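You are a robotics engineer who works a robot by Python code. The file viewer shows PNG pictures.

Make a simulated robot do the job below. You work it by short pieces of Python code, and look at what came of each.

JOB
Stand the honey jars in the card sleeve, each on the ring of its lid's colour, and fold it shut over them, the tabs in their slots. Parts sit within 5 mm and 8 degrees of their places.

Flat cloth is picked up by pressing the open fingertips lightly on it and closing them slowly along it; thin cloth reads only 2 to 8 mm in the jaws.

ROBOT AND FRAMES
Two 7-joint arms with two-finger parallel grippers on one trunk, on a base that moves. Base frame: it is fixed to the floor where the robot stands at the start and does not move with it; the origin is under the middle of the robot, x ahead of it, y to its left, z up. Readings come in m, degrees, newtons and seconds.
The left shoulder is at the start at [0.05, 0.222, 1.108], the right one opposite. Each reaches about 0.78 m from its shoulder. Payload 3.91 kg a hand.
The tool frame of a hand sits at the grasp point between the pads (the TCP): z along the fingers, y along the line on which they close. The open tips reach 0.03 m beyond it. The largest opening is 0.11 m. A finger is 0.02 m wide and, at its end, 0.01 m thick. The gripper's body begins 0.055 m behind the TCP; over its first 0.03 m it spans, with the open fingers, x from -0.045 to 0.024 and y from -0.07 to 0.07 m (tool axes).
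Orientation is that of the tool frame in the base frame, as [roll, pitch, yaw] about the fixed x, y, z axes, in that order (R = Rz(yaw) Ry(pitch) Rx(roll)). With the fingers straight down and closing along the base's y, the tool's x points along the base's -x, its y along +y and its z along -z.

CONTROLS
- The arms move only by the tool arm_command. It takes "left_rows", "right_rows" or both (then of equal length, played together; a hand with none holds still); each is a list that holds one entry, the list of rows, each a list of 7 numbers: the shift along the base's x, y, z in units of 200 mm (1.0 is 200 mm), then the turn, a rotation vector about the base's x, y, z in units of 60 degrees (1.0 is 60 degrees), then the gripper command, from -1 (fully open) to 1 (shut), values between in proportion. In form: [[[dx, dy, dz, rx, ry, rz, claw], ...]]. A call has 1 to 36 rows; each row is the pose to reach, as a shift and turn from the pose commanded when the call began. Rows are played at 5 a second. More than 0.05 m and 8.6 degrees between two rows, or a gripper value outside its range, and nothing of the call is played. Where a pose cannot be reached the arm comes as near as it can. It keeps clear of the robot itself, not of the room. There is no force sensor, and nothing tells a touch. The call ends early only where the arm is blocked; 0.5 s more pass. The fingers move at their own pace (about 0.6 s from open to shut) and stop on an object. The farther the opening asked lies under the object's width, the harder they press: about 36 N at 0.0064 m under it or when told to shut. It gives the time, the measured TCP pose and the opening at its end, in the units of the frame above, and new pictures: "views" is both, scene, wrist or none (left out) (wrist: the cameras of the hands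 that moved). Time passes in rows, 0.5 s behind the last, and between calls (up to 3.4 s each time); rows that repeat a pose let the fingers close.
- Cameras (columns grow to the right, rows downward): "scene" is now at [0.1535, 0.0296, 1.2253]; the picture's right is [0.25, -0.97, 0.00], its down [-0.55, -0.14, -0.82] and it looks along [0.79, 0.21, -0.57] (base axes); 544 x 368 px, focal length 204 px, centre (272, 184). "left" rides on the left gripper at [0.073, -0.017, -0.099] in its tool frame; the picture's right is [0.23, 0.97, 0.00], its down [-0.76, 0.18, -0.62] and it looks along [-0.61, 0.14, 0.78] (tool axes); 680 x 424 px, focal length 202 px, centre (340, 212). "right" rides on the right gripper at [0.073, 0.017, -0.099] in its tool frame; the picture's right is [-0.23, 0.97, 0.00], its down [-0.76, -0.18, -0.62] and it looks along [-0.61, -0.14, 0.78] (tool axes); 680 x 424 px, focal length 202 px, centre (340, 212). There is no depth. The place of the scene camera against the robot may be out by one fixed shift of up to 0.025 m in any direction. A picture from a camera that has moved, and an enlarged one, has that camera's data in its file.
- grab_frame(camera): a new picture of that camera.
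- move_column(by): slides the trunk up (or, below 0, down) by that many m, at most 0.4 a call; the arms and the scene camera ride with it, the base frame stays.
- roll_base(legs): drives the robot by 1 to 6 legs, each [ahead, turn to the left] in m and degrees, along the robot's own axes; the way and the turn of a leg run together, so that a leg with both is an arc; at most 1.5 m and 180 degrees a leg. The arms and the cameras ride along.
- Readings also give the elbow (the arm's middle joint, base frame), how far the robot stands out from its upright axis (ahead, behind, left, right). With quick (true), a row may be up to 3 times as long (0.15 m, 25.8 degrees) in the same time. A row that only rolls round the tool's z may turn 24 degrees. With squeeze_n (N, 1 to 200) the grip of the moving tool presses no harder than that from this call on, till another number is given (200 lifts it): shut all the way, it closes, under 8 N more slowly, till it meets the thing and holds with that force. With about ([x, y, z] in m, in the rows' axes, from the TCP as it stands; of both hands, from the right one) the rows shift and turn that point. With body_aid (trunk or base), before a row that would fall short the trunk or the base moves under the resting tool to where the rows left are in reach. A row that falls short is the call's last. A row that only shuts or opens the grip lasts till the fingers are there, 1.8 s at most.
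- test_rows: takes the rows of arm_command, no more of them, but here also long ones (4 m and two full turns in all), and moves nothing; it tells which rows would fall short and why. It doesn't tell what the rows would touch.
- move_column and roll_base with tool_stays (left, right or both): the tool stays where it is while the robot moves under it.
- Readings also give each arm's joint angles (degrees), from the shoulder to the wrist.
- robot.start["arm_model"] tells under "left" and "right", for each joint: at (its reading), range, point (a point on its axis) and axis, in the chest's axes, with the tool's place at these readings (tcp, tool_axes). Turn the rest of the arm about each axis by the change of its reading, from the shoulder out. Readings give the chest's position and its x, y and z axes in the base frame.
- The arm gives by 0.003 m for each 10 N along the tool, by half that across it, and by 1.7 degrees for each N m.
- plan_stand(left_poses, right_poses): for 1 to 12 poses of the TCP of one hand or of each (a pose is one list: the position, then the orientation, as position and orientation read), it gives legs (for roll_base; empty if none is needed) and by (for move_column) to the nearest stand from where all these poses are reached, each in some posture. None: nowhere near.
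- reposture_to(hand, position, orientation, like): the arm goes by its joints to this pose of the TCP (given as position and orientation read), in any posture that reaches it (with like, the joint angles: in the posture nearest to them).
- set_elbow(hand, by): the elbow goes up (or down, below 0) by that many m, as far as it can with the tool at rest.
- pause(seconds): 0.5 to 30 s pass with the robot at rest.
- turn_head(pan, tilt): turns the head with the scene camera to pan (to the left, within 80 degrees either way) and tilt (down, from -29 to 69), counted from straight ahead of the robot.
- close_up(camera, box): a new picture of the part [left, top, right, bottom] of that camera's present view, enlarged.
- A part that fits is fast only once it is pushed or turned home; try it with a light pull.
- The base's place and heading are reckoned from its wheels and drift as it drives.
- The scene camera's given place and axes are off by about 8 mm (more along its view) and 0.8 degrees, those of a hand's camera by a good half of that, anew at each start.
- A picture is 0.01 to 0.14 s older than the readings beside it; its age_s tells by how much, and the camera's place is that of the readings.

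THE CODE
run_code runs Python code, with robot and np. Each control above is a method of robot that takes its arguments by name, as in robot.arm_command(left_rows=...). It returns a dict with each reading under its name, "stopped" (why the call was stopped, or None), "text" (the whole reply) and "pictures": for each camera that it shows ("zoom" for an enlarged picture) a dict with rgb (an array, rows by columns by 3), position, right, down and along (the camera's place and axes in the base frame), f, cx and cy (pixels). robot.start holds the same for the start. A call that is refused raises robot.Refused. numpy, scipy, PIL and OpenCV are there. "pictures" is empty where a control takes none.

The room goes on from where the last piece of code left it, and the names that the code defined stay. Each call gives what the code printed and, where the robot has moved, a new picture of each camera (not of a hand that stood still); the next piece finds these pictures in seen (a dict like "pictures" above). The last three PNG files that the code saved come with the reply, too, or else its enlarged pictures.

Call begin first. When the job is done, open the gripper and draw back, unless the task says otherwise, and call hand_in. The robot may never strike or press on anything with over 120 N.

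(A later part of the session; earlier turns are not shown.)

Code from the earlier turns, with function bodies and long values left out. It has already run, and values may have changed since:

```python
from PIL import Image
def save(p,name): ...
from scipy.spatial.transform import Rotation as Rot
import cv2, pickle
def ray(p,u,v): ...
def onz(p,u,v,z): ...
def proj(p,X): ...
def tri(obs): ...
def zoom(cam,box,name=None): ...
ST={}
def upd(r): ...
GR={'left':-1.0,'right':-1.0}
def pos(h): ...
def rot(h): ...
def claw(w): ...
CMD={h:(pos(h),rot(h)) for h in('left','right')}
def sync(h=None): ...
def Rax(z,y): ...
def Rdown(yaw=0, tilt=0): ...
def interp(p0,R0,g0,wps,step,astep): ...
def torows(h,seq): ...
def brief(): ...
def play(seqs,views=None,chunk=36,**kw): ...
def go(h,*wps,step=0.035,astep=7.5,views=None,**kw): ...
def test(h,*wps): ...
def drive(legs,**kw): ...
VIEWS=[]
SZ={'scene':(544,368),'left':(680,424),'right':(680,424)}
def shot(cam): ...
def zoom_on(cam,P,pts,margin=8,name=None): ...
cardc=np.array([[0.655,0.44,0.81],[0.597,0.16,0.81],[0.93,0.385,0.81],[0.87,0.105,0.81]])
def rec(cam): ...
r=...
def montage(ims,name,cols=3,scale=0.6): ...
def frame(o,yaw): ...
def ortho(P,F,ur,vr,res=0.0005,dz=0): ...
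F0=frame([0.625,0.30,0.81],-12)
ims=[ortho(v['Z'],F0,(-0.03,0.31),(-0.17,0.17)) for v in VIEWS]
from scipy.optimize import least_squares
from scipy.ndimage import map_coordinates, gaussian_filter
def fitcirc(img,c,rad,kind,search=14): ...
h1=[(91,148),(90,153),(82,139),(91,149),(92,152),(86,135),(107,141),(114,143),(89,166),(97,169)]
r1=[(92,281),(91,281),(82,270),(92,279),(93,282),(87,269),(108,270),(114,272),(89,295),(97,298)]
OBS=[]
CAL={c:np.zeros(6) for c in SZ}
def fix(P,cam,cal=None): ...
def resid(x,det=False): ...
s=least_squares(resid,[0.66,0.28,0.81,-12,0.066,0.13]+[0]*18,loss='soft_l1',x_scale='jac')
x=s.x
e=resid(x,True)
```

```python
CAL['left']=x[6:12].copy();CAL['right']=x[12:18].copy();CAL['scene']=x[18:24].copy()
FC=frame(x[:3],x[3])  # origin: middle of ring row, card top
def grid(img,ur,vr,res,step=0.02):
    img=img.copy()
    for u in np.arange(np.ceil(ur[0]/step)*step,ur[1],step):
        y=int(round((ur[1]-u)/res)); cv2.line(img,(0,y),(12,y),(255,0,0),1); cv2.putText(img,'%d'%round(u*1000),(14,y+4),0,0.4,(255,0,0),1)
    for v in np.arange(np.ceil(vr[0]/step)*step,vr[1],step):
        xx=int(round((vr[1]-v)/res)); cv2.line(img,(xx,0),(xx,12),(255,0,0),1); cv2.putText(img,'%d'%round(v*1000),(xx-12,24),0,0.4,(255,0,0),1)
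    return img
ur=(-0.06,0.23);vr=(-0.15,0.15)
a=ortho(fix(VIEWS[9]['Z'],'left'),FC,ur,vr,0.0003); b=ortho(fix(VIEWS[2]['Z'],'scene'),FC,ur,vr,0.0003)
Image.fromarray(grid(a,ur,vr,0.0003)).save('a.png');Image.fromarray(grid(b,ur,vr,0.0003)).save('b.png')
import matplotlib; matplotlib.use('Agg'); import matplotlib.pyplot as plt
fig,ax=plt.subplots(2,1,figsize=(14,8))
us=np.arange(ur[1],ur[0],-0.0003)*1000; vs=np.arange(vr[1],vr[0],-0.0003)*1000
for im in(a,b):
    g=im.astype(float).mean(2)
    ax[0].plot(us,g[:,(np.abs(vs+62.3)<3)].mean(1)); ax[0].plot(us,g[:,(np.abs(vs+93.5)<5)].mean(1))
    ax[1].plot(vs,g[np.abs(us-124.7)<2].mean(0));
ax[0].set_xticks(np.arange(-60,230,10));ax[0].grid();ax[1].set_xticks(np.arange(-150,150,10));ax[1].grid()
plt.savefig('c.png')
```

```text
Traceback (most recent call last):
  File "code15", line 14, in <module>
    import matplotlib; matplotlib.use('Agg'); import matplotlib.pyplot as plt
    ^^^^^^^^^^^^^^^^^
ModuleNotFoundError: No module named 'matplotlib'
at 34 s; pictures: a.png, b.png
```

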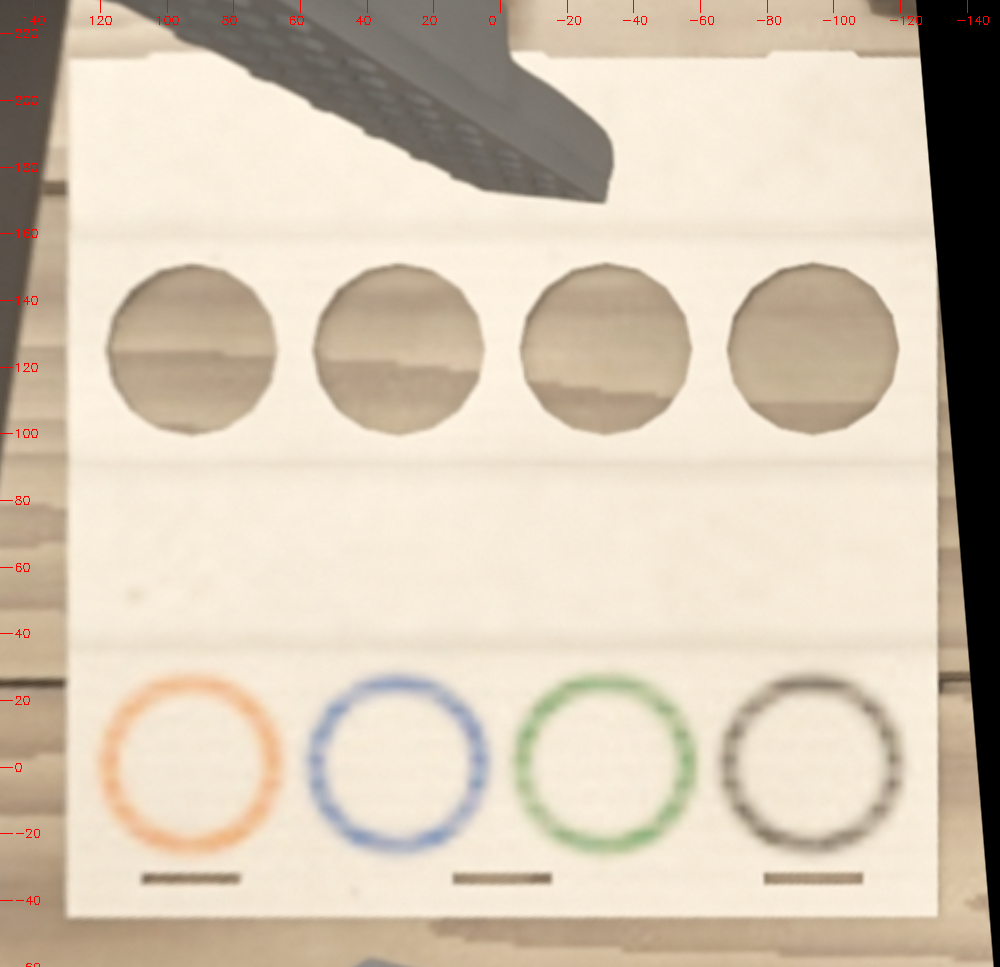

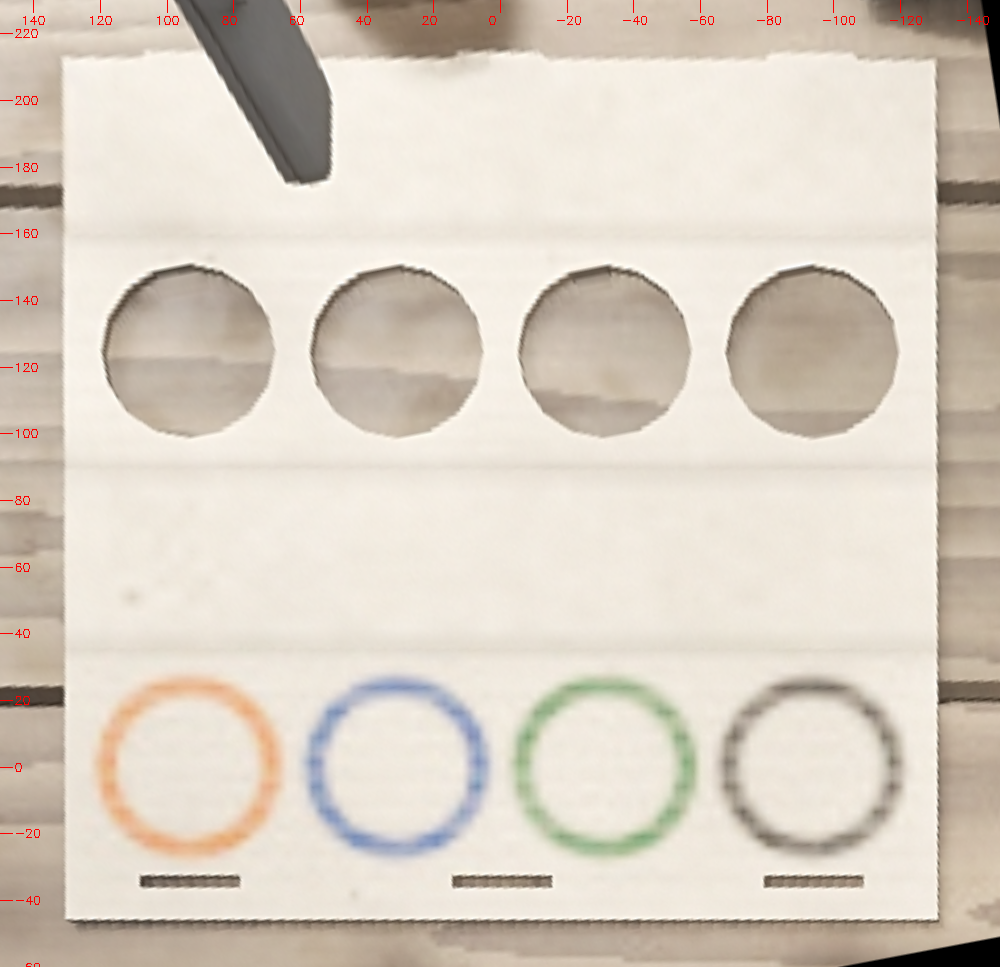

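```python
sync()
def toF(F,X): d=np.asarray(X)-F[0]; return np.stack([d@F[1],d@F[2],d[...,2]],-1)
def fromF(F,q): q=np.asarray(q,float); return F[0]+q[...,0:1]*F[1]+q[...,1:2]*F[2]+q[...,2:3]*np.array([0,0,1.])
r=go('left',([0.56,0.33,1.05],Rdown(-12,0)))
Ps=fix(shot('scene'),'scene')
ur=(-0.2,0.6);vr=(-0.9,0.3)
Image.fromarray(grid(ortho(Ps,FC,ur,vr,0.001,dz=-0.0015),ur,vr,0.001,0.05)).save('a.png')
zo=fix(zoom('scene',[335,205,410,256],'b.png'),'scene')
zb=fix(zoom('scene',[357,155,432,206],'c.png'),'scene')
brief()
```

```text
left p [0.5597 0.3297 1.0497] o [-179.9, 0.1, 168.1] w 0.11 err [-0.3 -0.3 -0.3] j [-34.9, 112.6, 58.7, 127.9, 117.6, -94.5, 56.0]
right p [ 0.4809 -0.1449  1.0708] o [180.0, -0.3, 168.3] w 0.1101 err [-0.1  0.2  0.1] j [140.3, 56.1, -115.0, 121.7, -57.9, 92.2, -120.0]
t 36.6 base [0.2056, 0.1359, -11.6] chest [0.204, 0.1379, 1.1064] out [0.377, 0.293, 0.559, 0.526]
at 37 s; pictures: scene, left, a.png, b.png, c.png
```

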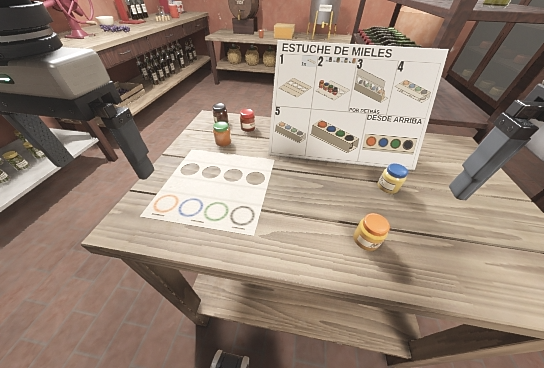

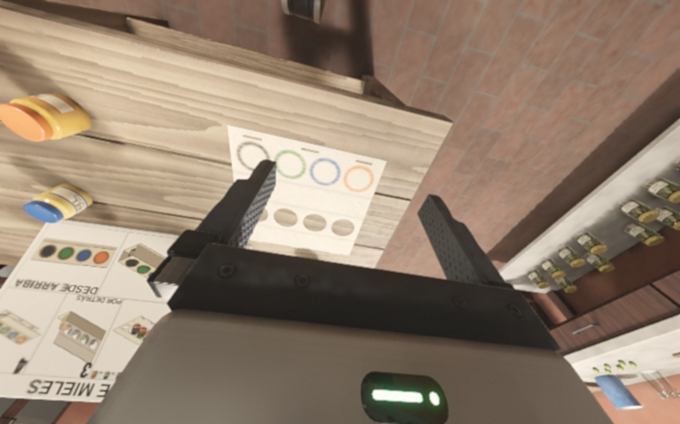

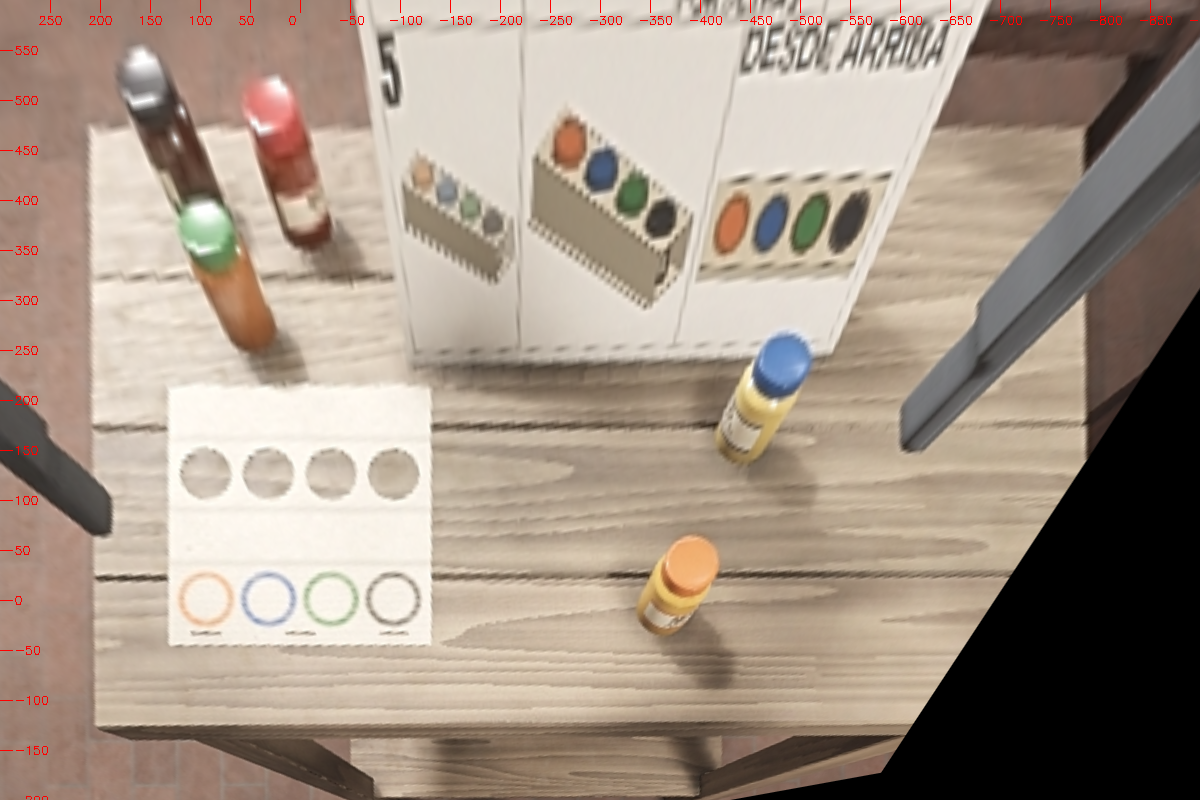

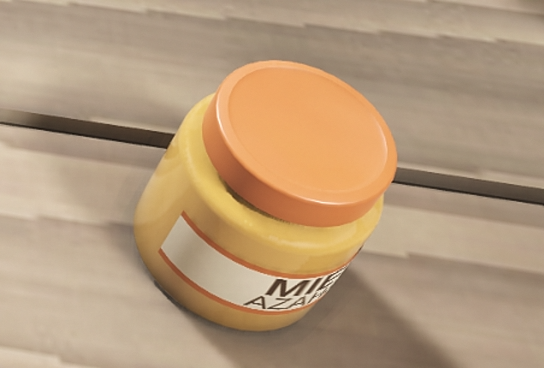

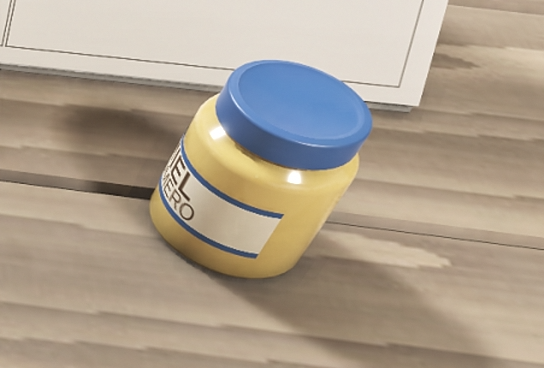

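```python
zoom('scene',[313,62,352,103],'a.png')
zoom('scene',[305,112,365,160],'b.png')
Pr=fix(shot('right'),'right')
zr=fix(zoom('right',[335,120,445,260],'c.png'),'right')
```

```text
at 37 s; pictures: a.png, b.png, c.png
```

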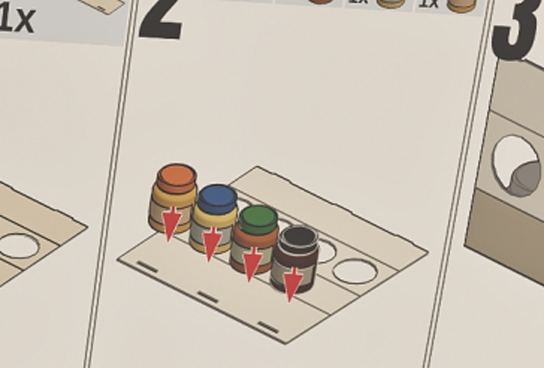

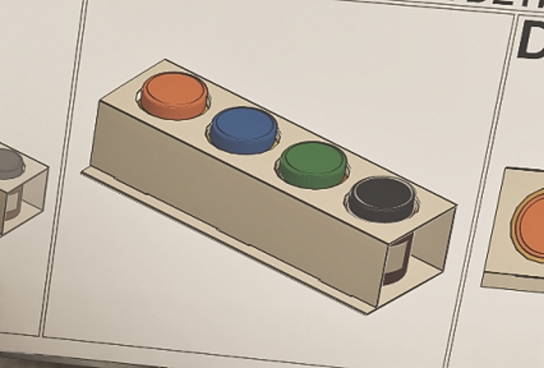

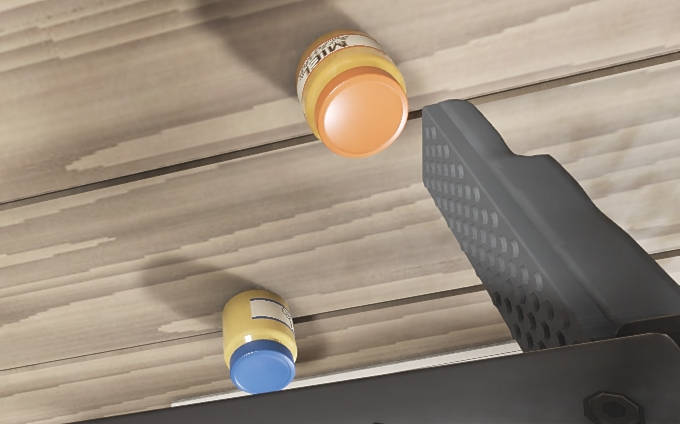

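```python
ZT=FC[0][2]-0.0013
print(tri([(zo,306,125),(zr,362,116)]),tri([(zb,298,102),(zr,263,371)]))
def circ(c,r,z,n=60):
    th=np.linspace(0,2*np.pi,n); return np.c_[c[0]+r*np.cos(th),c[1]+r*np.sin(th),np.full(n,z)]
def draw(P,lines,k=1,col=(255,0,255),img=None):
    im=cv2.resize(P['rgb'],None,fx=k,fy=k,interpolation=cv2.INTER_CUBIC) if img is None else img
    for L in lines:
        uv=proj(P,L)*k-0.5
        cv2.polylines(im,[np.round(uv*16).astype(np.int32)],False,col,1,cv2.LINE_AA,4)
    return im
JO=tri([(zo,306,125),(zr,362,116)])[0]; JB=tri([(zb,298,102),(zr,263,371)])[0]
JH=0.064;JR=0.025;LR=0.022
def jarlines(c,z0): return [circ(c,LR,z0+JH),circ(c,LR,z0+JH-0.011),circ(c,JR,z0+0.045),circ(c,JR,z0+0.004)]
montage([draw(zo,jarlines(JO,ZT)),draw(zb,jarlines(JB,ZT)),draw(zr,jarlines(JO,ZT)+jarlines(JB,ZT))],'a.png',cols=2,scale=1)
```

```text
(array([ 0.5633, -0.0908,  0.882 ]), array([0.0007, 0.0007])) (array([ 0.7151, -0.2011,  0.8811]), array([0.0005, 0.0005]))
at 37 s; pictures: a.png
```

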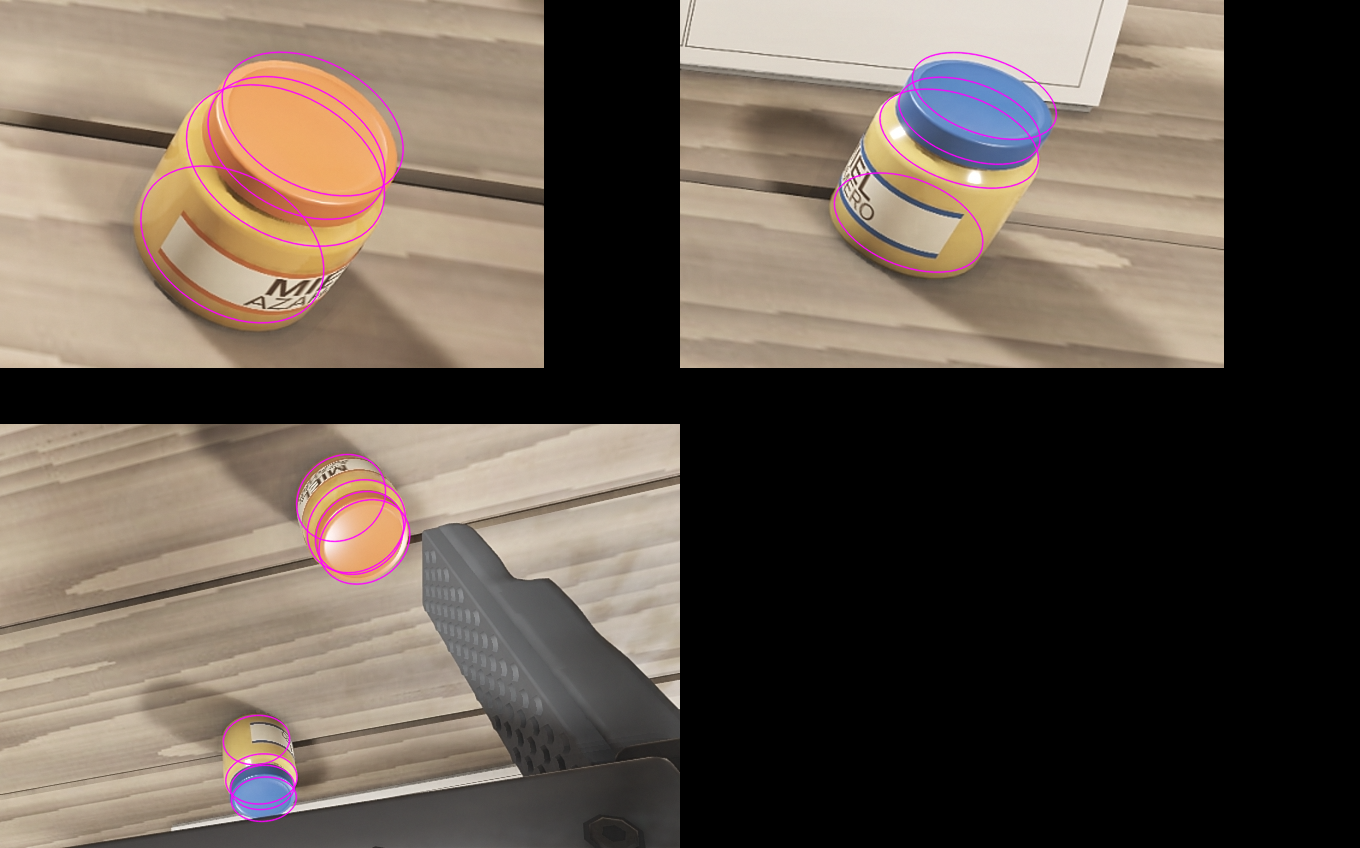

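```python
JH=0.061;JR=0.0255
FC0=FC; YC=x[3]
_play=play
def play(seqs,views=None,**kw):
    r=_play(seqs,views=views,**kw)
    extra=[l for l in r['text'].split('\n') if ('short' in l or 'block' in l or 'reach' in l)]
    if extra: print('NOTE',extra)
    return r
p=fromF(FC,[0.062,-0.03,0.03+0.04])
r=go('left',(p+[0,0,0.06],Rdown(YC,0)),(p,None)); brief()
r=go('left',(p-[0,0,0.033],None),step=0.01,views='both'); brief()
```

```text
left p [0.6991 0.2196 0.891 ] o [180.0, 0.0, 168.3] w 0.11 err [-0.3 -0.7 -1.3] j [-67.2, 144.9, 53.0, 96.6, 107.4, -65.7, 51.9]
right p [ 0.4809 -0.1451  1.0708] o [180.0, -0.2, 168.3] w 0.1101 err [-0.1  0.   0.1] j [140.2, 56.2, -115.2, 122.0, -58.2, 92.0, -119.9]
t 38.8 base [0.2056, 0.1359, -11.6] chest [0.2043, 0.1368, 1.1077] out [0.515, 0.293, 0.454, 0.527]
NOTE ['left hand out of reach, approached as far as the arm can: row 3 (row 3: joint 1, 2 at its end (1 is at the shoulder); short by 0.008 m and 0.0 degrees)']
left p [0.6978 0.2217 0.8755] o [180.0, 0.0, 168.3] w 0.11 err [-1.6  1.4 16.2] j [-66.8, 146.3, 49.3, 96.6, 108.1, -62.0, 51.7]
right p [ 0.481  -0.1451  1.0708] o [180.0, -0.2, 168.3] w 0.1101 err [0.  0.  0.1] j [140.3, 56.1, -115.1, 121.7, -57.9, 92.2, -120.0]
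t 39.7 base [0.2056, 0.1359, -11.6] chest [0.2043, 0.1368, 1.1051] out [0.514, 0.293, 0.449, 0.527]
at 40 s; pictures: scene, left
```

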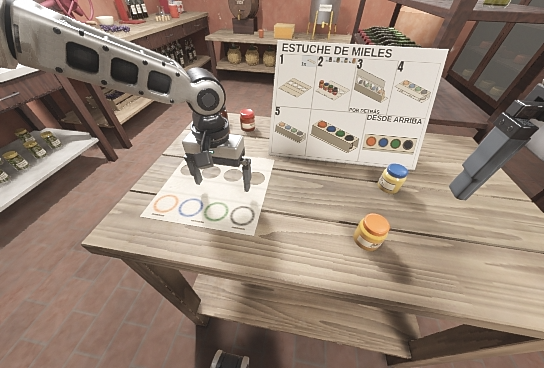

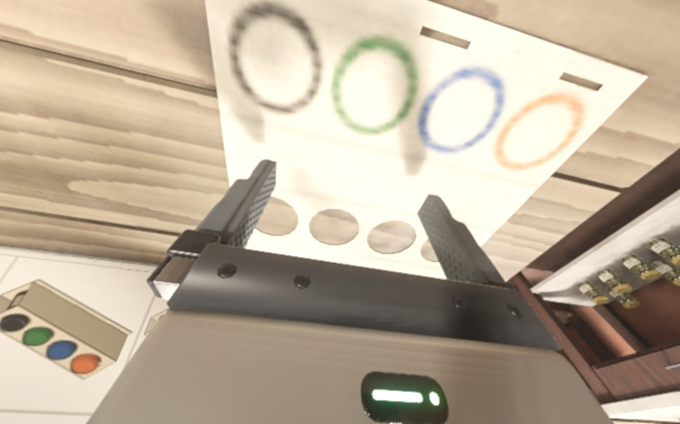

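```python
def play(seqs,views=None,chunk=36,**kw):
    n=max(len(s) for s in seqs.values())
    for h in seqs: seqs[h]=seqs[h]+[seqs[h][-1]]*(n-len(seqs[h]))
    i=0
    while i<n:
        j=min(n,i+chunk)
        for h in seqs:
            for k in range(i,j):
                if np.degrees((seqs[h][k][1]*CMD[h][1].inv()).magnitude())>160: j=min(j,k);break
        a={h+'_rows':[torows(h,seqs[h][i:j])] for h in seqs}
        if views and j==n: a['views']=views
        r=upd(robot.arm_command(**a,**kw))
        for h in seqs: CMD[h]=seqs[h][j-1][:2]; GR[h]=seqs[h][j-1][2]
        extra=[l for l in r['text'].split('\n') if ('short' in l or 'block' in l or 'reach' in l)]
        if r['stopped'] or extra:
            print('STOPPED',r['stopped'],extra)
            for h in seqs: sync(h)
            raise RuntimeError('move fell short or was stopped')
        i=j
    return r
sync()
go('left',(pos('left')+[-0.08,0.05,0.15],None))
AM=robot.start['arm_model']
def fk(h,q,full=False):
    m=AM[h]; R=np.eye(3); t=np.zeros(3); pts=[];axs=[]
    for i in range(7):
        a=np.array(m['axis'][i]);a=a/np.linalg.norm(a);p=np.array(m['point'][i])
        pts.append(R@p+t);axs.append(R@a)
        Ri=Rot.from_rotvec(a*np.radians(q[i]-m['at'][i])).as_matrix()
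        t=R@(p-Ri@p)+t; R=R@Ri
    T=R@np.array(m['tcp'])+t; A=R@np.array(m['tool_axes']).T
    return (T,A,np.array(pts),np.array(axs)) if full else (T,A)
def chest(): return np.array(ST['chest position']),np.array(ST['chest axes']).T
def ik(h,p,R,q0,C=None,w=0.002):
    cp,cA=chest() if C is None else C
    pl=cA.T@(np.array(p)-cp); Rl=cA.T@R.as_matrix(); rg=np.array(AM[h]['range'])
    mid=rg.mean(1);half=(rg[:,1]-rg[:,0])/2
    def f(q):
        T,A=fk(h,q)
        return np.r_[(T-pl)*10,Rot.from_matrix(A@Rl.T).as_rotvec()*2,w*10*((q-mid)/half)**3]
    s=least_squares(f,np.clip(q0,rg[:,0]+0.1,rg[:,1]-0.1),bounds=(rg[:,0],rg[:,1]),max_nfev=60)
    q=s.x; return q,np.linalg.norm(s.fun[:3])*100,np.degrees(np.linalg.norm(s.fun[3:6])/2),np.min(np.minimum(q-rg[:,0],rg[:,1]-q))
def iks(h,p,R,n=20,C=None,seed=0):
    rng=np.random.default_rng(seed);rg=np.array(AM[h]['range']);out=[]
    for i in range(n):
        q,e,a,m=ik(h,p,R,rng.uniform(rg[:,0],rg[:,1]),C)
        if e<1.5 and a<0.7 and not any(np.abs(q-o[0]).max()<10 for o in out): out.append((q,m))
    out.sort(key=lambda o:-o[1]);cp,cA=chest() if C is None else C
    for q,m in out: print(np.round(q),'margin',round(m),'elbow',cp+cA@fk(h,q,True)[2][3])
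    return out
cp,cA=chest()
print(cp+cA@fk('left',ST['left_joint angles'])[0],pos('left'))
o=iks('left',fromF(FC,[0.062,0.0,0.03]),Rdown(YC,0))
print(); o2=iks('left',pos('left'),rot('left'))
```

```text
[0.6187 0.2707 1.0244] [0.6195 0.2702 1.0246]
[  88.   46.  -99.   96.  -93.   80. -129.] margin 35 elbow [0.5577 0.4925 1.0935]
[ 83.  46. -92.  96.  84. -84.  51.] margin 31 elbow [0.5555 0.4941 1.0767]
[ 73.  45. -79.  96.  78. -90.  50.] margin 25 elbow [0.5503 0.4934 1.0449]
[-66. 145.  43.  96. 109. -57.  48.] margin 0 elbow [0.5634 0.4502 1.1942]

[ 117.   55. -100.  116.  -71.   94. -120.] margin 21 elbow [0.5112 0.5373 1.1866]
[ 116.   55. -100.  116.  109.  -94.   60.] margin 21 elbow [0.5119 0.5373 1.1848]
[-39. 132.  50. 116. 119. -78.  53.] margin 15 elbow [0.4819 0.5207 1.2612]
[ -38.  132.   49.  116.  -60.   78. -127.] margin 15 elbow [0.481  0.5199 1.2631]
at 41 s; pictures: scene, left
```

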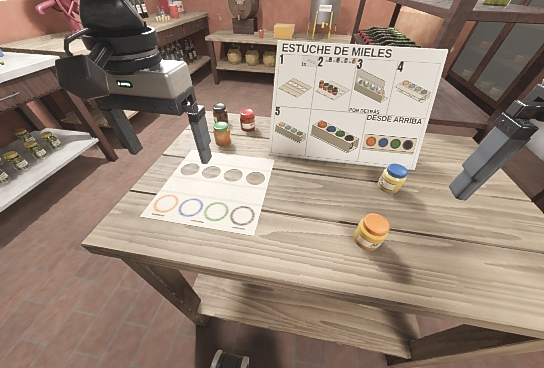

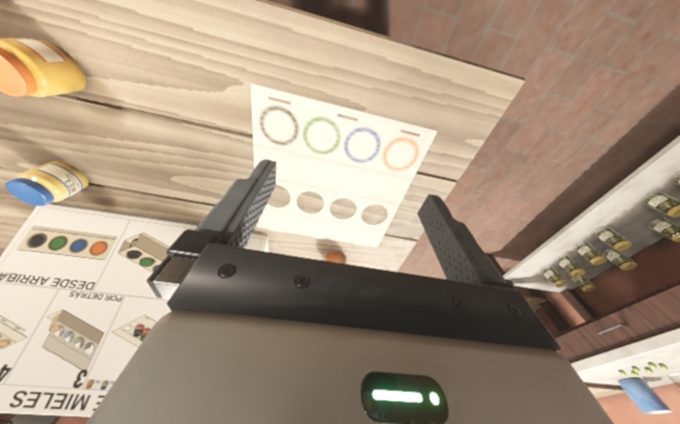

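```python
go('left',([0.58,0.45,1.08],None))
def repost(h,p,R,like):
    r=upd(robot.reposture_to(hand=h,position=[float(a) for a in p],orientation=[float(a) for a in R.as_euler('xyz',degrees=True)],like=[float(a) for a in like])); 
    sync(h)
    if r['stopped']: print('STOPPED',r['stopped'])
    return r
q=ik('left',[0.62,0.45,1.05],Rdown(YC,0),[116,55,-100,116,109,-94,60]);print(q)
try:
    r=repost('left',[0.62,0.45,1.05],Rdown(YC,0),q[0]); print(r['text'])
except robot.Refused as e: print('refused',e)
```

```text
(array([ 114.3428,   82.043 ,  -89.8539,  110.8353,  102.3601, -111.3087,
         31.5897]), np.float64(0.015106512899036473), np.float64(0.005312199761553792), np.float64(3.6913415869177157))
t: 48.2
left_position: [0.6205, 0.4492, 1.0513]
left_orientation: [-179.8, 0.0, 168.5]
left_gripper_width: 0.11
left_joint angles: [102.8, 82.3, -77.8, 111.5, 101.3, -112.3, 32.0]
left_elbow: [0.4137, 0.6173, 1.1266]
right_position: [0.4809, -0.1449, 1.0711]
right_orientation: [180.0, -0.2, 168.3]
right_gripper_width: 0.1101
right_joint angles: [140.0, 56.2, -115.3, 122.2, -58.5, 91.7, -119.9]
right_elbow: [0.281, -0.3514, 1.2399]
trunk travel left (down, up): [-0.349, 0.134]
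robot x, y, heading: [0.2057, 0.1359, -11.6]
stands out: [0.389, 0.293, 0.576, 0.527]
chest position: [0.204, 0.1367, 1.1092]
chest axes: [[0.9784, -0.2069, 0.0004], [0.2069, 0.9784, -0.0001], [-0.0003, 0.0001, 1.0]]
head pan, tilt: [10.1, 45.0]
at 48 s; pictures: scene, left
```

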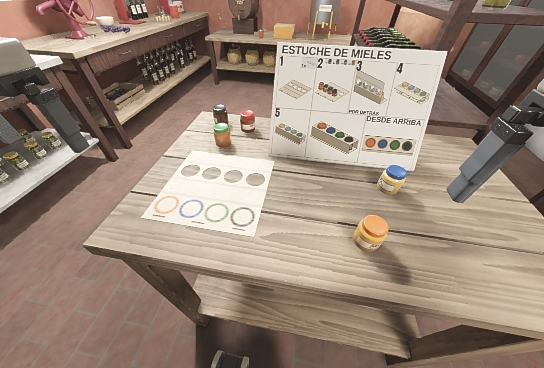

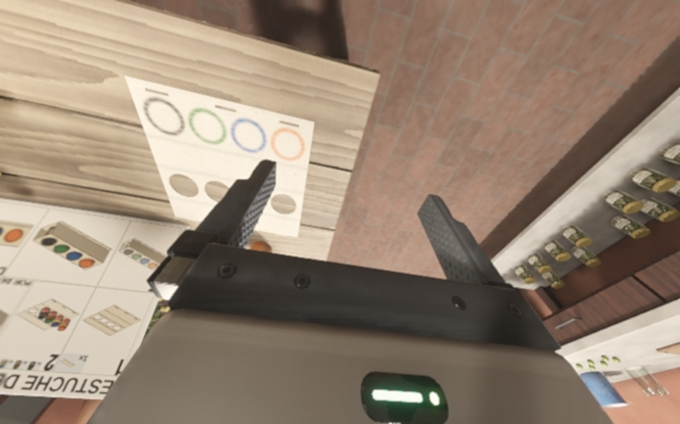

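```python
CMD['left']=(np.array([0.62,0.45,1.05]),Rdown(YC,0))
p=fromF(FC,[0.062,0.0,0.03])
go('left',(p+[0,0,0.08],Rdown(YC,0)),(p+[0,0,0.02],None))
go('left',(p+[0,0,0.006],None),step=0.007); brief()
for dz in [0.005,0.004,0.003,0.002,0.001,0,-0.001,-0.002]:
    go('left',(p+[0,0,dz],None))
    print(dz,np.round((pos('left')-CMD['left'][0])*1000,1),pos('left')[2],ST['left_orientation'],ST['chest position'])
    if pos('left')[2]-CMD['left'][0][2]>0.0016: break
```

```text
left p [0.7072 0.249  0.8587] o [-179.9, -0.1, 168.5] w 0.11 err [ 1.8 -0.7  0.4] j [82.0, 45.9, -90.4, 95.8, 83.9, -84.5, 50.7]
right p [ 0.481  -0.145   1.0705] o [180.0, -0.3, 168.3] w 0.1101 err [ 0.   0.1 -0.3] j [139.9, 56.2, -115.1, 122.1, -58.3, 91.9, -119.9]
t 51.3 base [0.2056, 0.1359, -11.6] chest [0.2045, 0.1355, 1.1092] out [0.516, 0.293, 0.484, 0.527]
0.005 [-0.6 -1.   0.7] 0.858 [-179.9, 0.0, 168.5] [0.2045, 0.1355, 1.1092]
0.004 [ 0.4 -1.  -1.4] 0.8549 [-179.9, 0.0, 168.5] [0.2044, 0.1355, 1.1092]
0.003 [ 0.8 -0.1  0.5] 0.8558 [-179.9, 0.0, 168.5] [0.2044, 0.1355, 1.1092]
0.002 [ 1.1 -0.5 -0.2] 0.8541 [-179.9, 0.0, 168.5] [0.2044, 0.1355, 1.1092]
0.001 [ 1.   0.4 -0.4] 0.8529 [-179.9, 0.0, 168.5] [0.2044, 0.1355, 1.1092]
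0 [ 1.1  0.1 -0.2] 0.8521 [180.0, 0.0, 168.5] [0.2044, 0.1355, 1.1092]
-0.001 [1.1 0.1 0.8] 0.8521 [180.0, 0.0, 168.5] [0.2043, 0.1355, 1.1092]
-0.002 [1.1 0.1 1.8] 0.8521 [180.0, 0.0, 168.5] [0.2042, 0.1355, 1.1093]
at 55 s; pictures: scene, left
```

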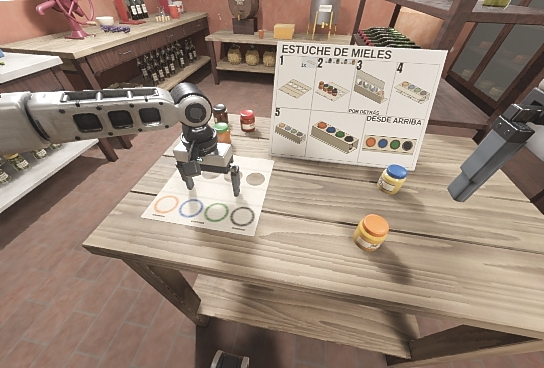

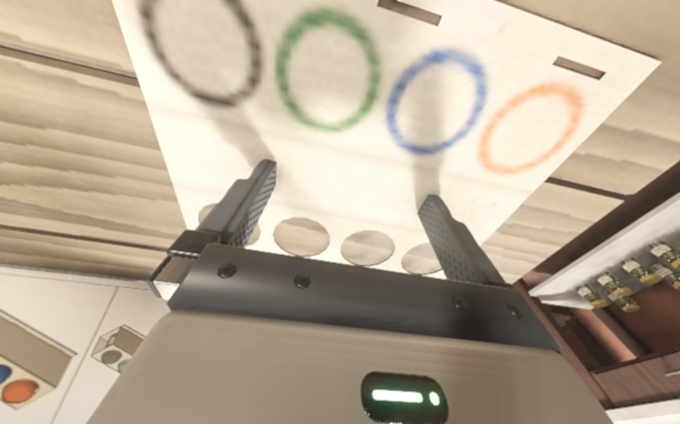

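```python
PITCH=0.0623;DU=0.1247
def findcard(P,F,kinds=('ring','hole'),idx=range(4),name=None,verbose=True):
    # P: calibrated picture; F: guess of the card frame
    ur=(-0.07,0.23);vr=(-0.16,0.16);res=0.0005
    for it in range(2):
        im=ortho(P,F,ur,vr,res); A=[];B=[]
        for kind in kinds:
            for i in idx:
                q=np.array([DU if kind=='hole' else 0,(1.5-i)*PITCH])
                f=fitcirc(im,((vr[1]-q[1])/res,(ur[1]-q[0])/res),50.5,kind)
                if f is None or f[2]>1.5 or abs(f[1]-50.5)>3.5: continue
                A.append(q);B.append([ur[1]-f[0][1]*res,vr[1]-f[0][0]*res])
        A=np.array(A);B=np.array(B)
        if len(A)<2: print('card not found'); break
        a=A-A.mean(0);b=B-B.mean(0)
        th=np.arctan2((a[:,0]*b[:,1]-a[:,1]*b[:,0]).sum(),(a*b).sum()); Rm=np.array([[np.cos(th),-np.sin(th)],[np.sin(th),np.cos(th)]])
        t=B.mean(0)-Rm@A.mean(0); sc=np.sqrt((b*b).sum()/(a*a).sum())
        F=frame(fromF(F,[t[0],t[1],0]),yawof(F)+np.degrees(th))
    if verbose and len(A)>=2: print('card',F[0],round(yawof(F),2),'n',len(A),'scale',round(sc,4),'res',np.round(np.abs(A@Rm.T+t-B).max()*1000,2))
    if name: Image.fromarray(grid(ortho(P,F,(-0.07,0.25),(-0.16,0.2),0.0004),(-0.07,0.25),(-0.16,0.2),0.0004)).save(name)
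    return F
def yawof(F): return np.degrees(np.arctan2(F[1][1],F[1][0]))
def corners(F): return fromF(F,[[-0.046,0.131,0],[-0.046,-0.131,0],[0.213,0.131,0],[0.213,-0.131,0]])
def look(cam,pts,margin=8,name=None):
    P=shot(cam); return fix(zoom_on(cam,fix(P,cam),pts,margin,name),cam)
go('left',(CMD['left'][0]+0.025*FC[2],None),step=0.004); brief()
G=frame(FC[0]+0.025*FC[2],YC)
G=findcard(look('scene',corners(G)),G,name='a.png'); print(toF(FC0,G[0]))
```

```text
left p [0.7096 0.2734 0.8519] o [180.0, 0.0, 168.5] w 0.1099 err [-0.7 -0.8  1.6] j [81.0, 49.1, -90.1, 95.6, 83.4, -83.7, 47.4]
right p [ 0.4797 -0.1457  1.0708] o [180.0, -0.2, 168.3] w 0.1101 err [-1.3 -0.6  0. ] j [140.0, 56.2, -115.1, 122.1, -58.3, 91.9, -119.9]
t 56.9 base [0.2056, 0.1359, -11.6] chest [0.2043, 0.1353, 1.1092] out [0.515, 0.293, 0.496, 0.527]
card [0.6485 0.281  0.8223] -11.7 n 5 scale 0.998 res 0.41
[0.0001 0.0193 0.    ]
at 57 s; pictures: scene, left, a.png
```

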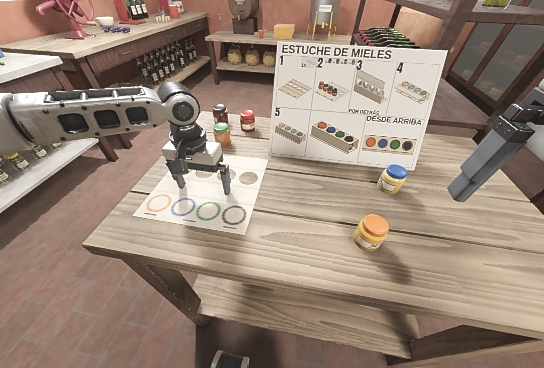

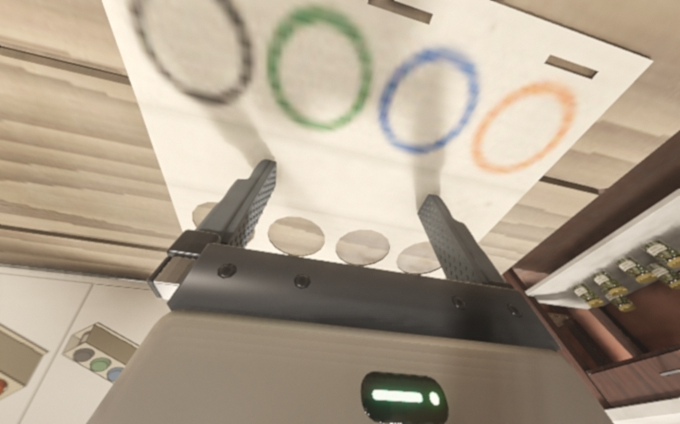

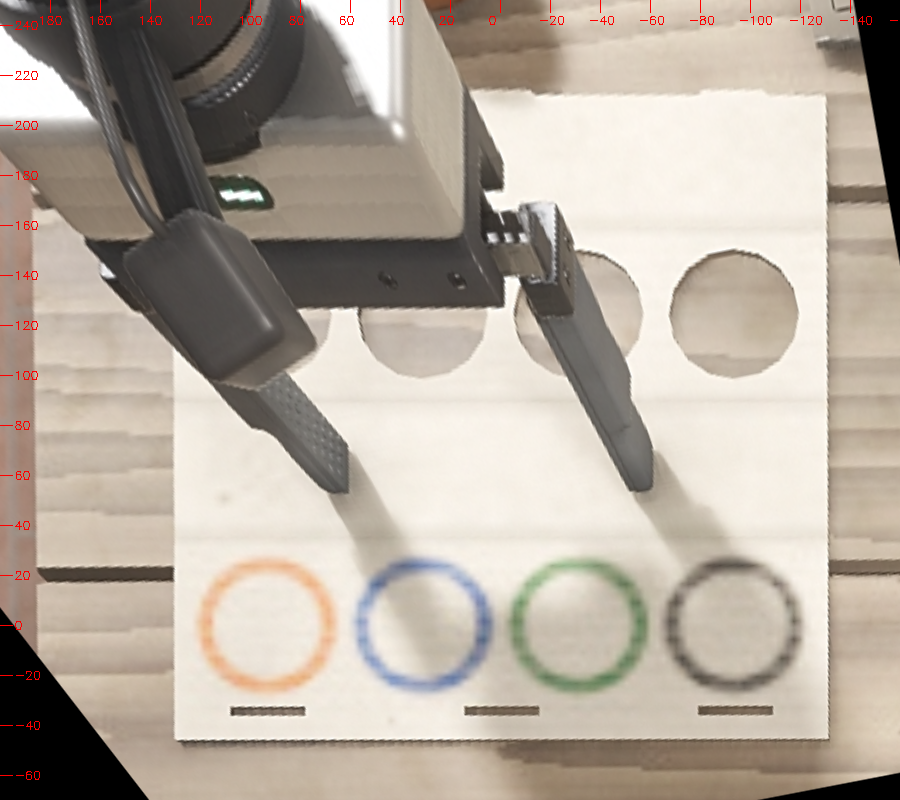

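```python
for k in range(5):
    rem=0.096-toF(FC0,G[0])[1]
    if rem<0.0015: break
    d=min(rem,0.035)
    go('left',(CMD['left'][0]+d*FC0[2],None),step=0.004)
    G=frame(G[0]+0.88*d*FC0[2],yawof(G))
    G=findcard(look('scene',corners(G)),G); print(d,toF(FC0,G[0]),np.round((pos('left')-CMD['left'][0])*1000,1))
go('left',(CMD['left'][0]+[0,0,0.01],None),step=0.005)
go('left',(CMD['left'][0]+[0,0,0.10],None),(fromF(G,[0.05,0,0.17]),None))
G=findcard(look('left',corners(G)),G,name='a.png'); print(toF(FC0,G[0]))
```

```text
card [0.6538 0.3124 0.8223] -12.04 n 5 scale 0.9988 res 0.26
0.035 [-0.001   0.0511  0.    ] [-0.6 -1.   2.9]
card [0.6599 0.3432 0.8223] -12.25 n 5 scale 0.999 res 0.26
0.035 [-0.0012  0.0826  0.    ] [-0.2 -1.   1.3]
card [0.6625 0.3556 0.8223] -12.25 n 5 scale 0.9993 res 0.29
0.013439762441964015 [-0.0011  0.0952  0.    ] [-1.  -0.9  1.3]
card [0.6613 0.3565 0.8223] -12.16 n 7 scale 1.0027 res 0.36
[-0.0024  0.0959  0.    ]
at 65 s; pictures: scene, left, a.png
```

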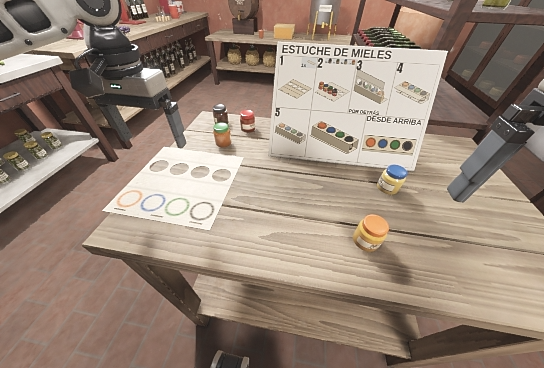

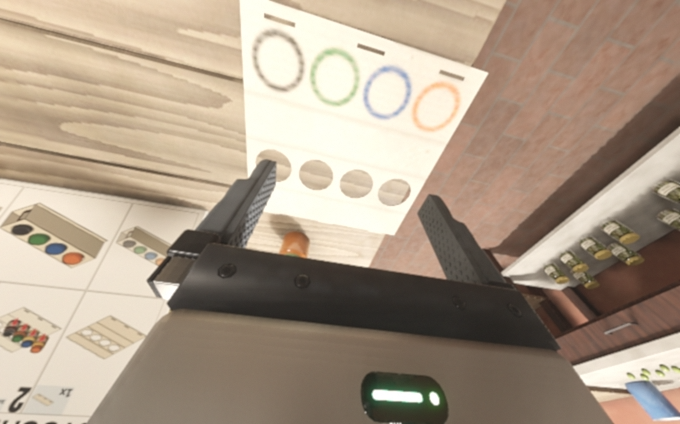

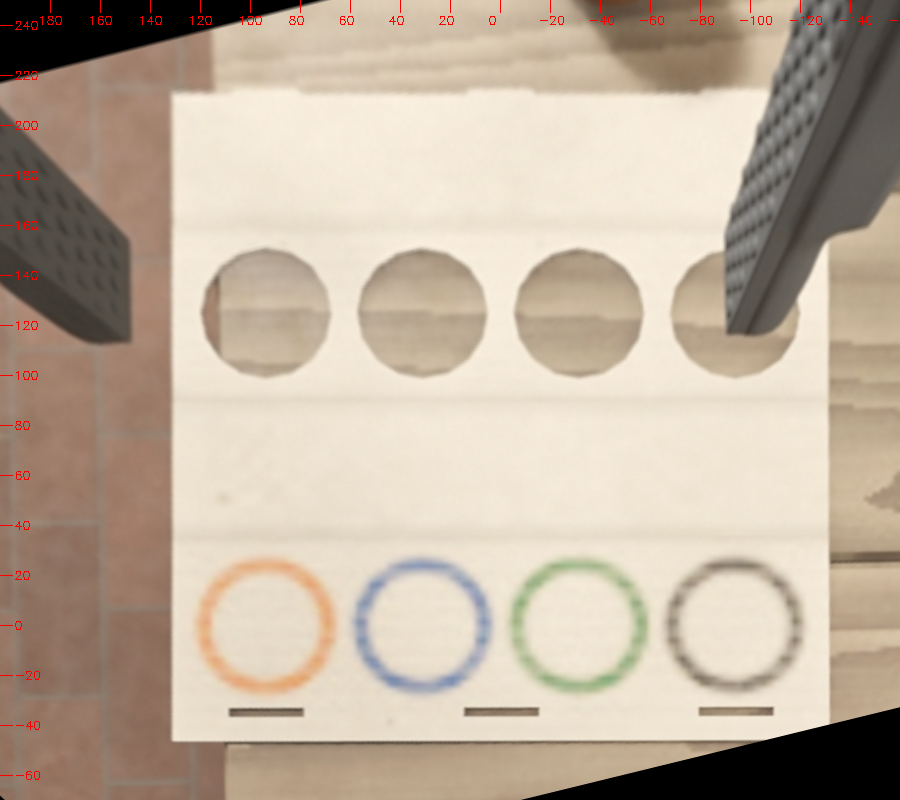

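```python
ZT=0.8221-0.0013
def unwrap(P,c,z0,name=None):
    th=np.radians(np.arange(0,360,0.4)); zs=np.arange(0.05,0,-0.0002)
    X=np.stack([c[0]+JR*np.cos(th)[None,:]+0*zs[:,None],c[1]+JR*np.sin(th)[None,:]+0*zs[:,None],z0+zs[:,None]+0*th[None,:]],-1)
    uv=proj(P,X).astype(np.float32)-0.5
    im=cv2.remap(P['rgb'],uv[...,0],uv[...,1],cv2.INTER_LINEAR)
    vis=((P['position']-X)[...,0]*np.cos(th)+(P['position']-X)[...,1]*np.sin(th))>0
    im[~vis]=0
    for a in range(0,360,20): cv2.line(im,(int(a/0.4),0),(int(a/0.4),10),(255,0,0),1); cv2.putText(im,str(a),(int(a/0.4)-10,22),0,0.4,(255,0,0),1)
    return im
montage([unwrap(zo,JO,ZT),unwrap(zr,JO,ZT),unwrap(zb,JB,ZT),unwrap(zr,JB,ZT)],'a.png',cols=1,scale=1)
```

```text
at 65 s; pictures: a.png
```

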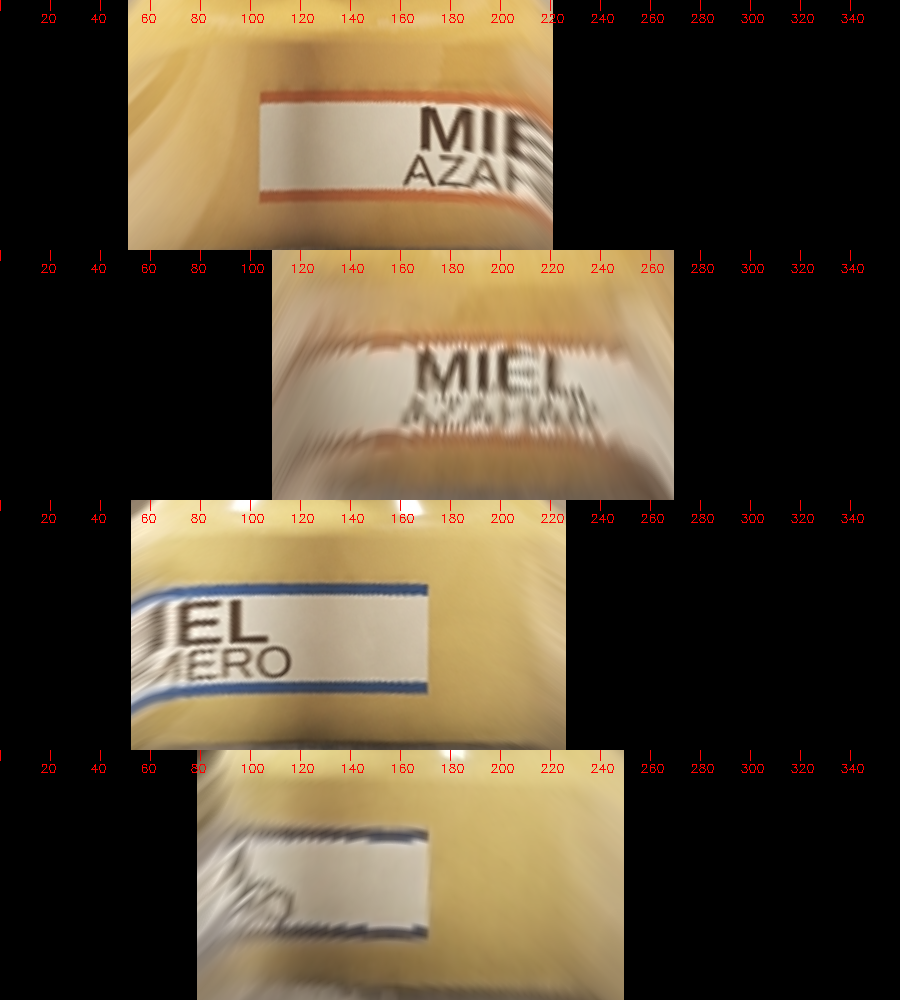

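```python
from scipy.spatial import ConvexHull
def silh(P,c,z0,parts=('lid','body')):
    H=[]
    for prof in ([(0.022,0.0505),(0.022,0.060),(0.021,0.061)],[(0.0235,0.001),(0.0255,0.005),(0.0255,0.042),(0.024,0.047)]):
        X=np.vstack([circ(c,r_,z0+z_,72) for r_,z_ in prof]); uv=proj(P,X); h=ConvexHull(uv).vertices; H.append((X[h],uv[h]))
    pts=[];nrm=[];lab=[]
    for k,(X,uv) in enumerate(H):
        if ('lid','body')[k] not in parts: continue
        for i in range(len(X)):
            a,b=uv[i],uv[(i+1)%len(X)];L=np.linalg.norm(b-a)
            if L<1e-6: continue
            n=np.array([b[1]-a[1],a[0]-b[0]])/L
            for s_ in np.arange(0,1,min(1,3/L)):
                q=a+(b-a)*s_
                if k==1 and cv2.pointPolygonTest(H[0][1].astype(np.float32),(float(q[0]),float(q[1])),True)>-2: continue
                pts.append(X[i]+(X[(i+1)%len(X)]-X[i])*s_);nrm.append(n);lab.append(k)
    return np.array(pts),np.array(nrm)
def findjar(P,c,z0,rng=0.006,parts=('lid','body')):
    lab=cv2.cvtColor(P['rgb'],cv2.COLOR_RGB2LAB).astype(float)*[0.6,1.5,1.5]
    lab=gaussian_filter(lab,(1.5,1.5,0)); gy,gx=np.gradient(lab,axis=(0,1))
    c=np.array(c[:2],float)
    for R_,st in((rng,0.0005),(0.0006,0.0001)):
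        X,n=silh(P,c,z0,parts); best=(-1,)
        for dx in np.arange(-R_,R_+1e-9,st):
            for dy in np.arange(-R_,R_+1e-9,st):
                uv=proj(P,X+[dx,dy,0])-0.5
                g=np.stack([map_coordinates(gx[...,k],[uv[:,1],uv[:,0]],order=1)*n[:,0]+map_coordinates(gy[...,k],[uv[:,1],uv[:,0]],order=1)*n[:,1] for k in range(3)],1)
                sc=np.minimum(np.linalg.norm(g,axis=1),8).mean()
                if sc>best[0]: best=(sc,dx,dy)
        c=c+best[1:]
    X,n=silh(P,c,z0,parts); im=P['rgb'].copy()
    for q in proj(P,X)[::2]: cv2.circle(im,(int(q[0]),int(q[1])),1,(255,0,255),-1)
    return np.r_[c,z0],im
def jarbox(c,m=0.006): return np.vstack([circ(c,JR+m,c[2],12),circ(c,JR+m,c[2]+JH,12)])
ims=[]
for P,c in((zo,JO),(zr,JO),(zb,JB),(zr,JB)):
    j,im=findjar(P,c,ZT); print(j); ims.append(im)
montage(ims,'a.png',cols=2,scale=1)
YG=yawof(G)
RING={n:fromF(G,[0,(1.5-i)*PITCH,0]) for i,n in enumerate(['orange','blue','green','black'])}
ql=ST['left_joint angles'];qr=ST['right_joint angles']
for h,p,yaw,q in[('left',JO,-70.5,ql),('left',RING['orange'],-102,ql),('left',RING['blue'],-102,ql),('left',[0.6,0.1],-102,ql),('right',JB,-12,qr),('right',JB,-42,qr),('right',[0.6,0.1],80,qr),('right',[0.6,0.1],50,qr)]:
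    for z in(0.863,0.98):
        o=ik(h,[p[0],p[1],z],Rdown(yaw,0),q); print(h,yaw,z,np.round(o[0]),np.round(o[1:],1))
```

```text
[ 0.5632 -0.0905  0.8208]
[ 0.5635 -0.0908  0.8208]
[ 0.7148 -0.2011  0.8208]
[ 0.7148 -0.2011  0.8208]
left -70.5 0.863 [ 85. -14. -95.  67.  87. -85.  22.] [0.  0.  9.2]
left -70.5 0.98 [103. -14. -93.  67. 104. -89.  21.] [0.  0.  9.3]
left -102 0.863 [ 73.  77. -80. 102.  85. -84. -65.] [ 0.   0.  31.2]
left -102 0.98 [102.  77. -92. 102.  95. -99. -65.] [ 0.   0.  16.5]
left -102 0.863 [ 77.  71. -86. 108.  84. -84. -53.] [ 0.  0. 31.]
left -102 0.98 [104.  71. -95. 108.  97. -96. -53.] [ 0.   0.  18.6]
left -102 0.863 [  89.   24. -100.  104.   87.  -80.   -9.] [ 0.   0.  34.7]
left -102 0.98 [107.  24. -98. 104. 105. -85. -11.] [ 0.  0. 30.]
right -12 0.863 [  87.   31.  -97.   62.  -88.   82. -148.] [ 0.   0.  23.6]
right -12 0.98 [ 102.   30. -100.   62.  -79.   91. -149.] [ 0.   0.  22.9]
right -42 0.863 [  88.   31.  -97.   62.  -88.   81. -118.] [ 0.   0.  33.6]
right -42 0.98 [ 103.   30. -102.   62.  -78.   90. -119.] [ 0.   0.  24.7]
right 80 0.863 [ 100.    4. -111.   99.  -90.   69. -172.] [15.3  8.7  0. ]
right 80 0.98 [  94.    7.  -83.   98.  -90.   97. -172.] [21.1  9.8  0. ]
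right 50 0.863 [  91.    6. -102.   91.  -89.   78. -157.] [ 0.   0.  14.8]
right 50 0.98 [ 105.    7.  -95.   91.  -75.   86. -159.] [ 0.   0.  12.8]
at 65 s; pictures: a.png
```

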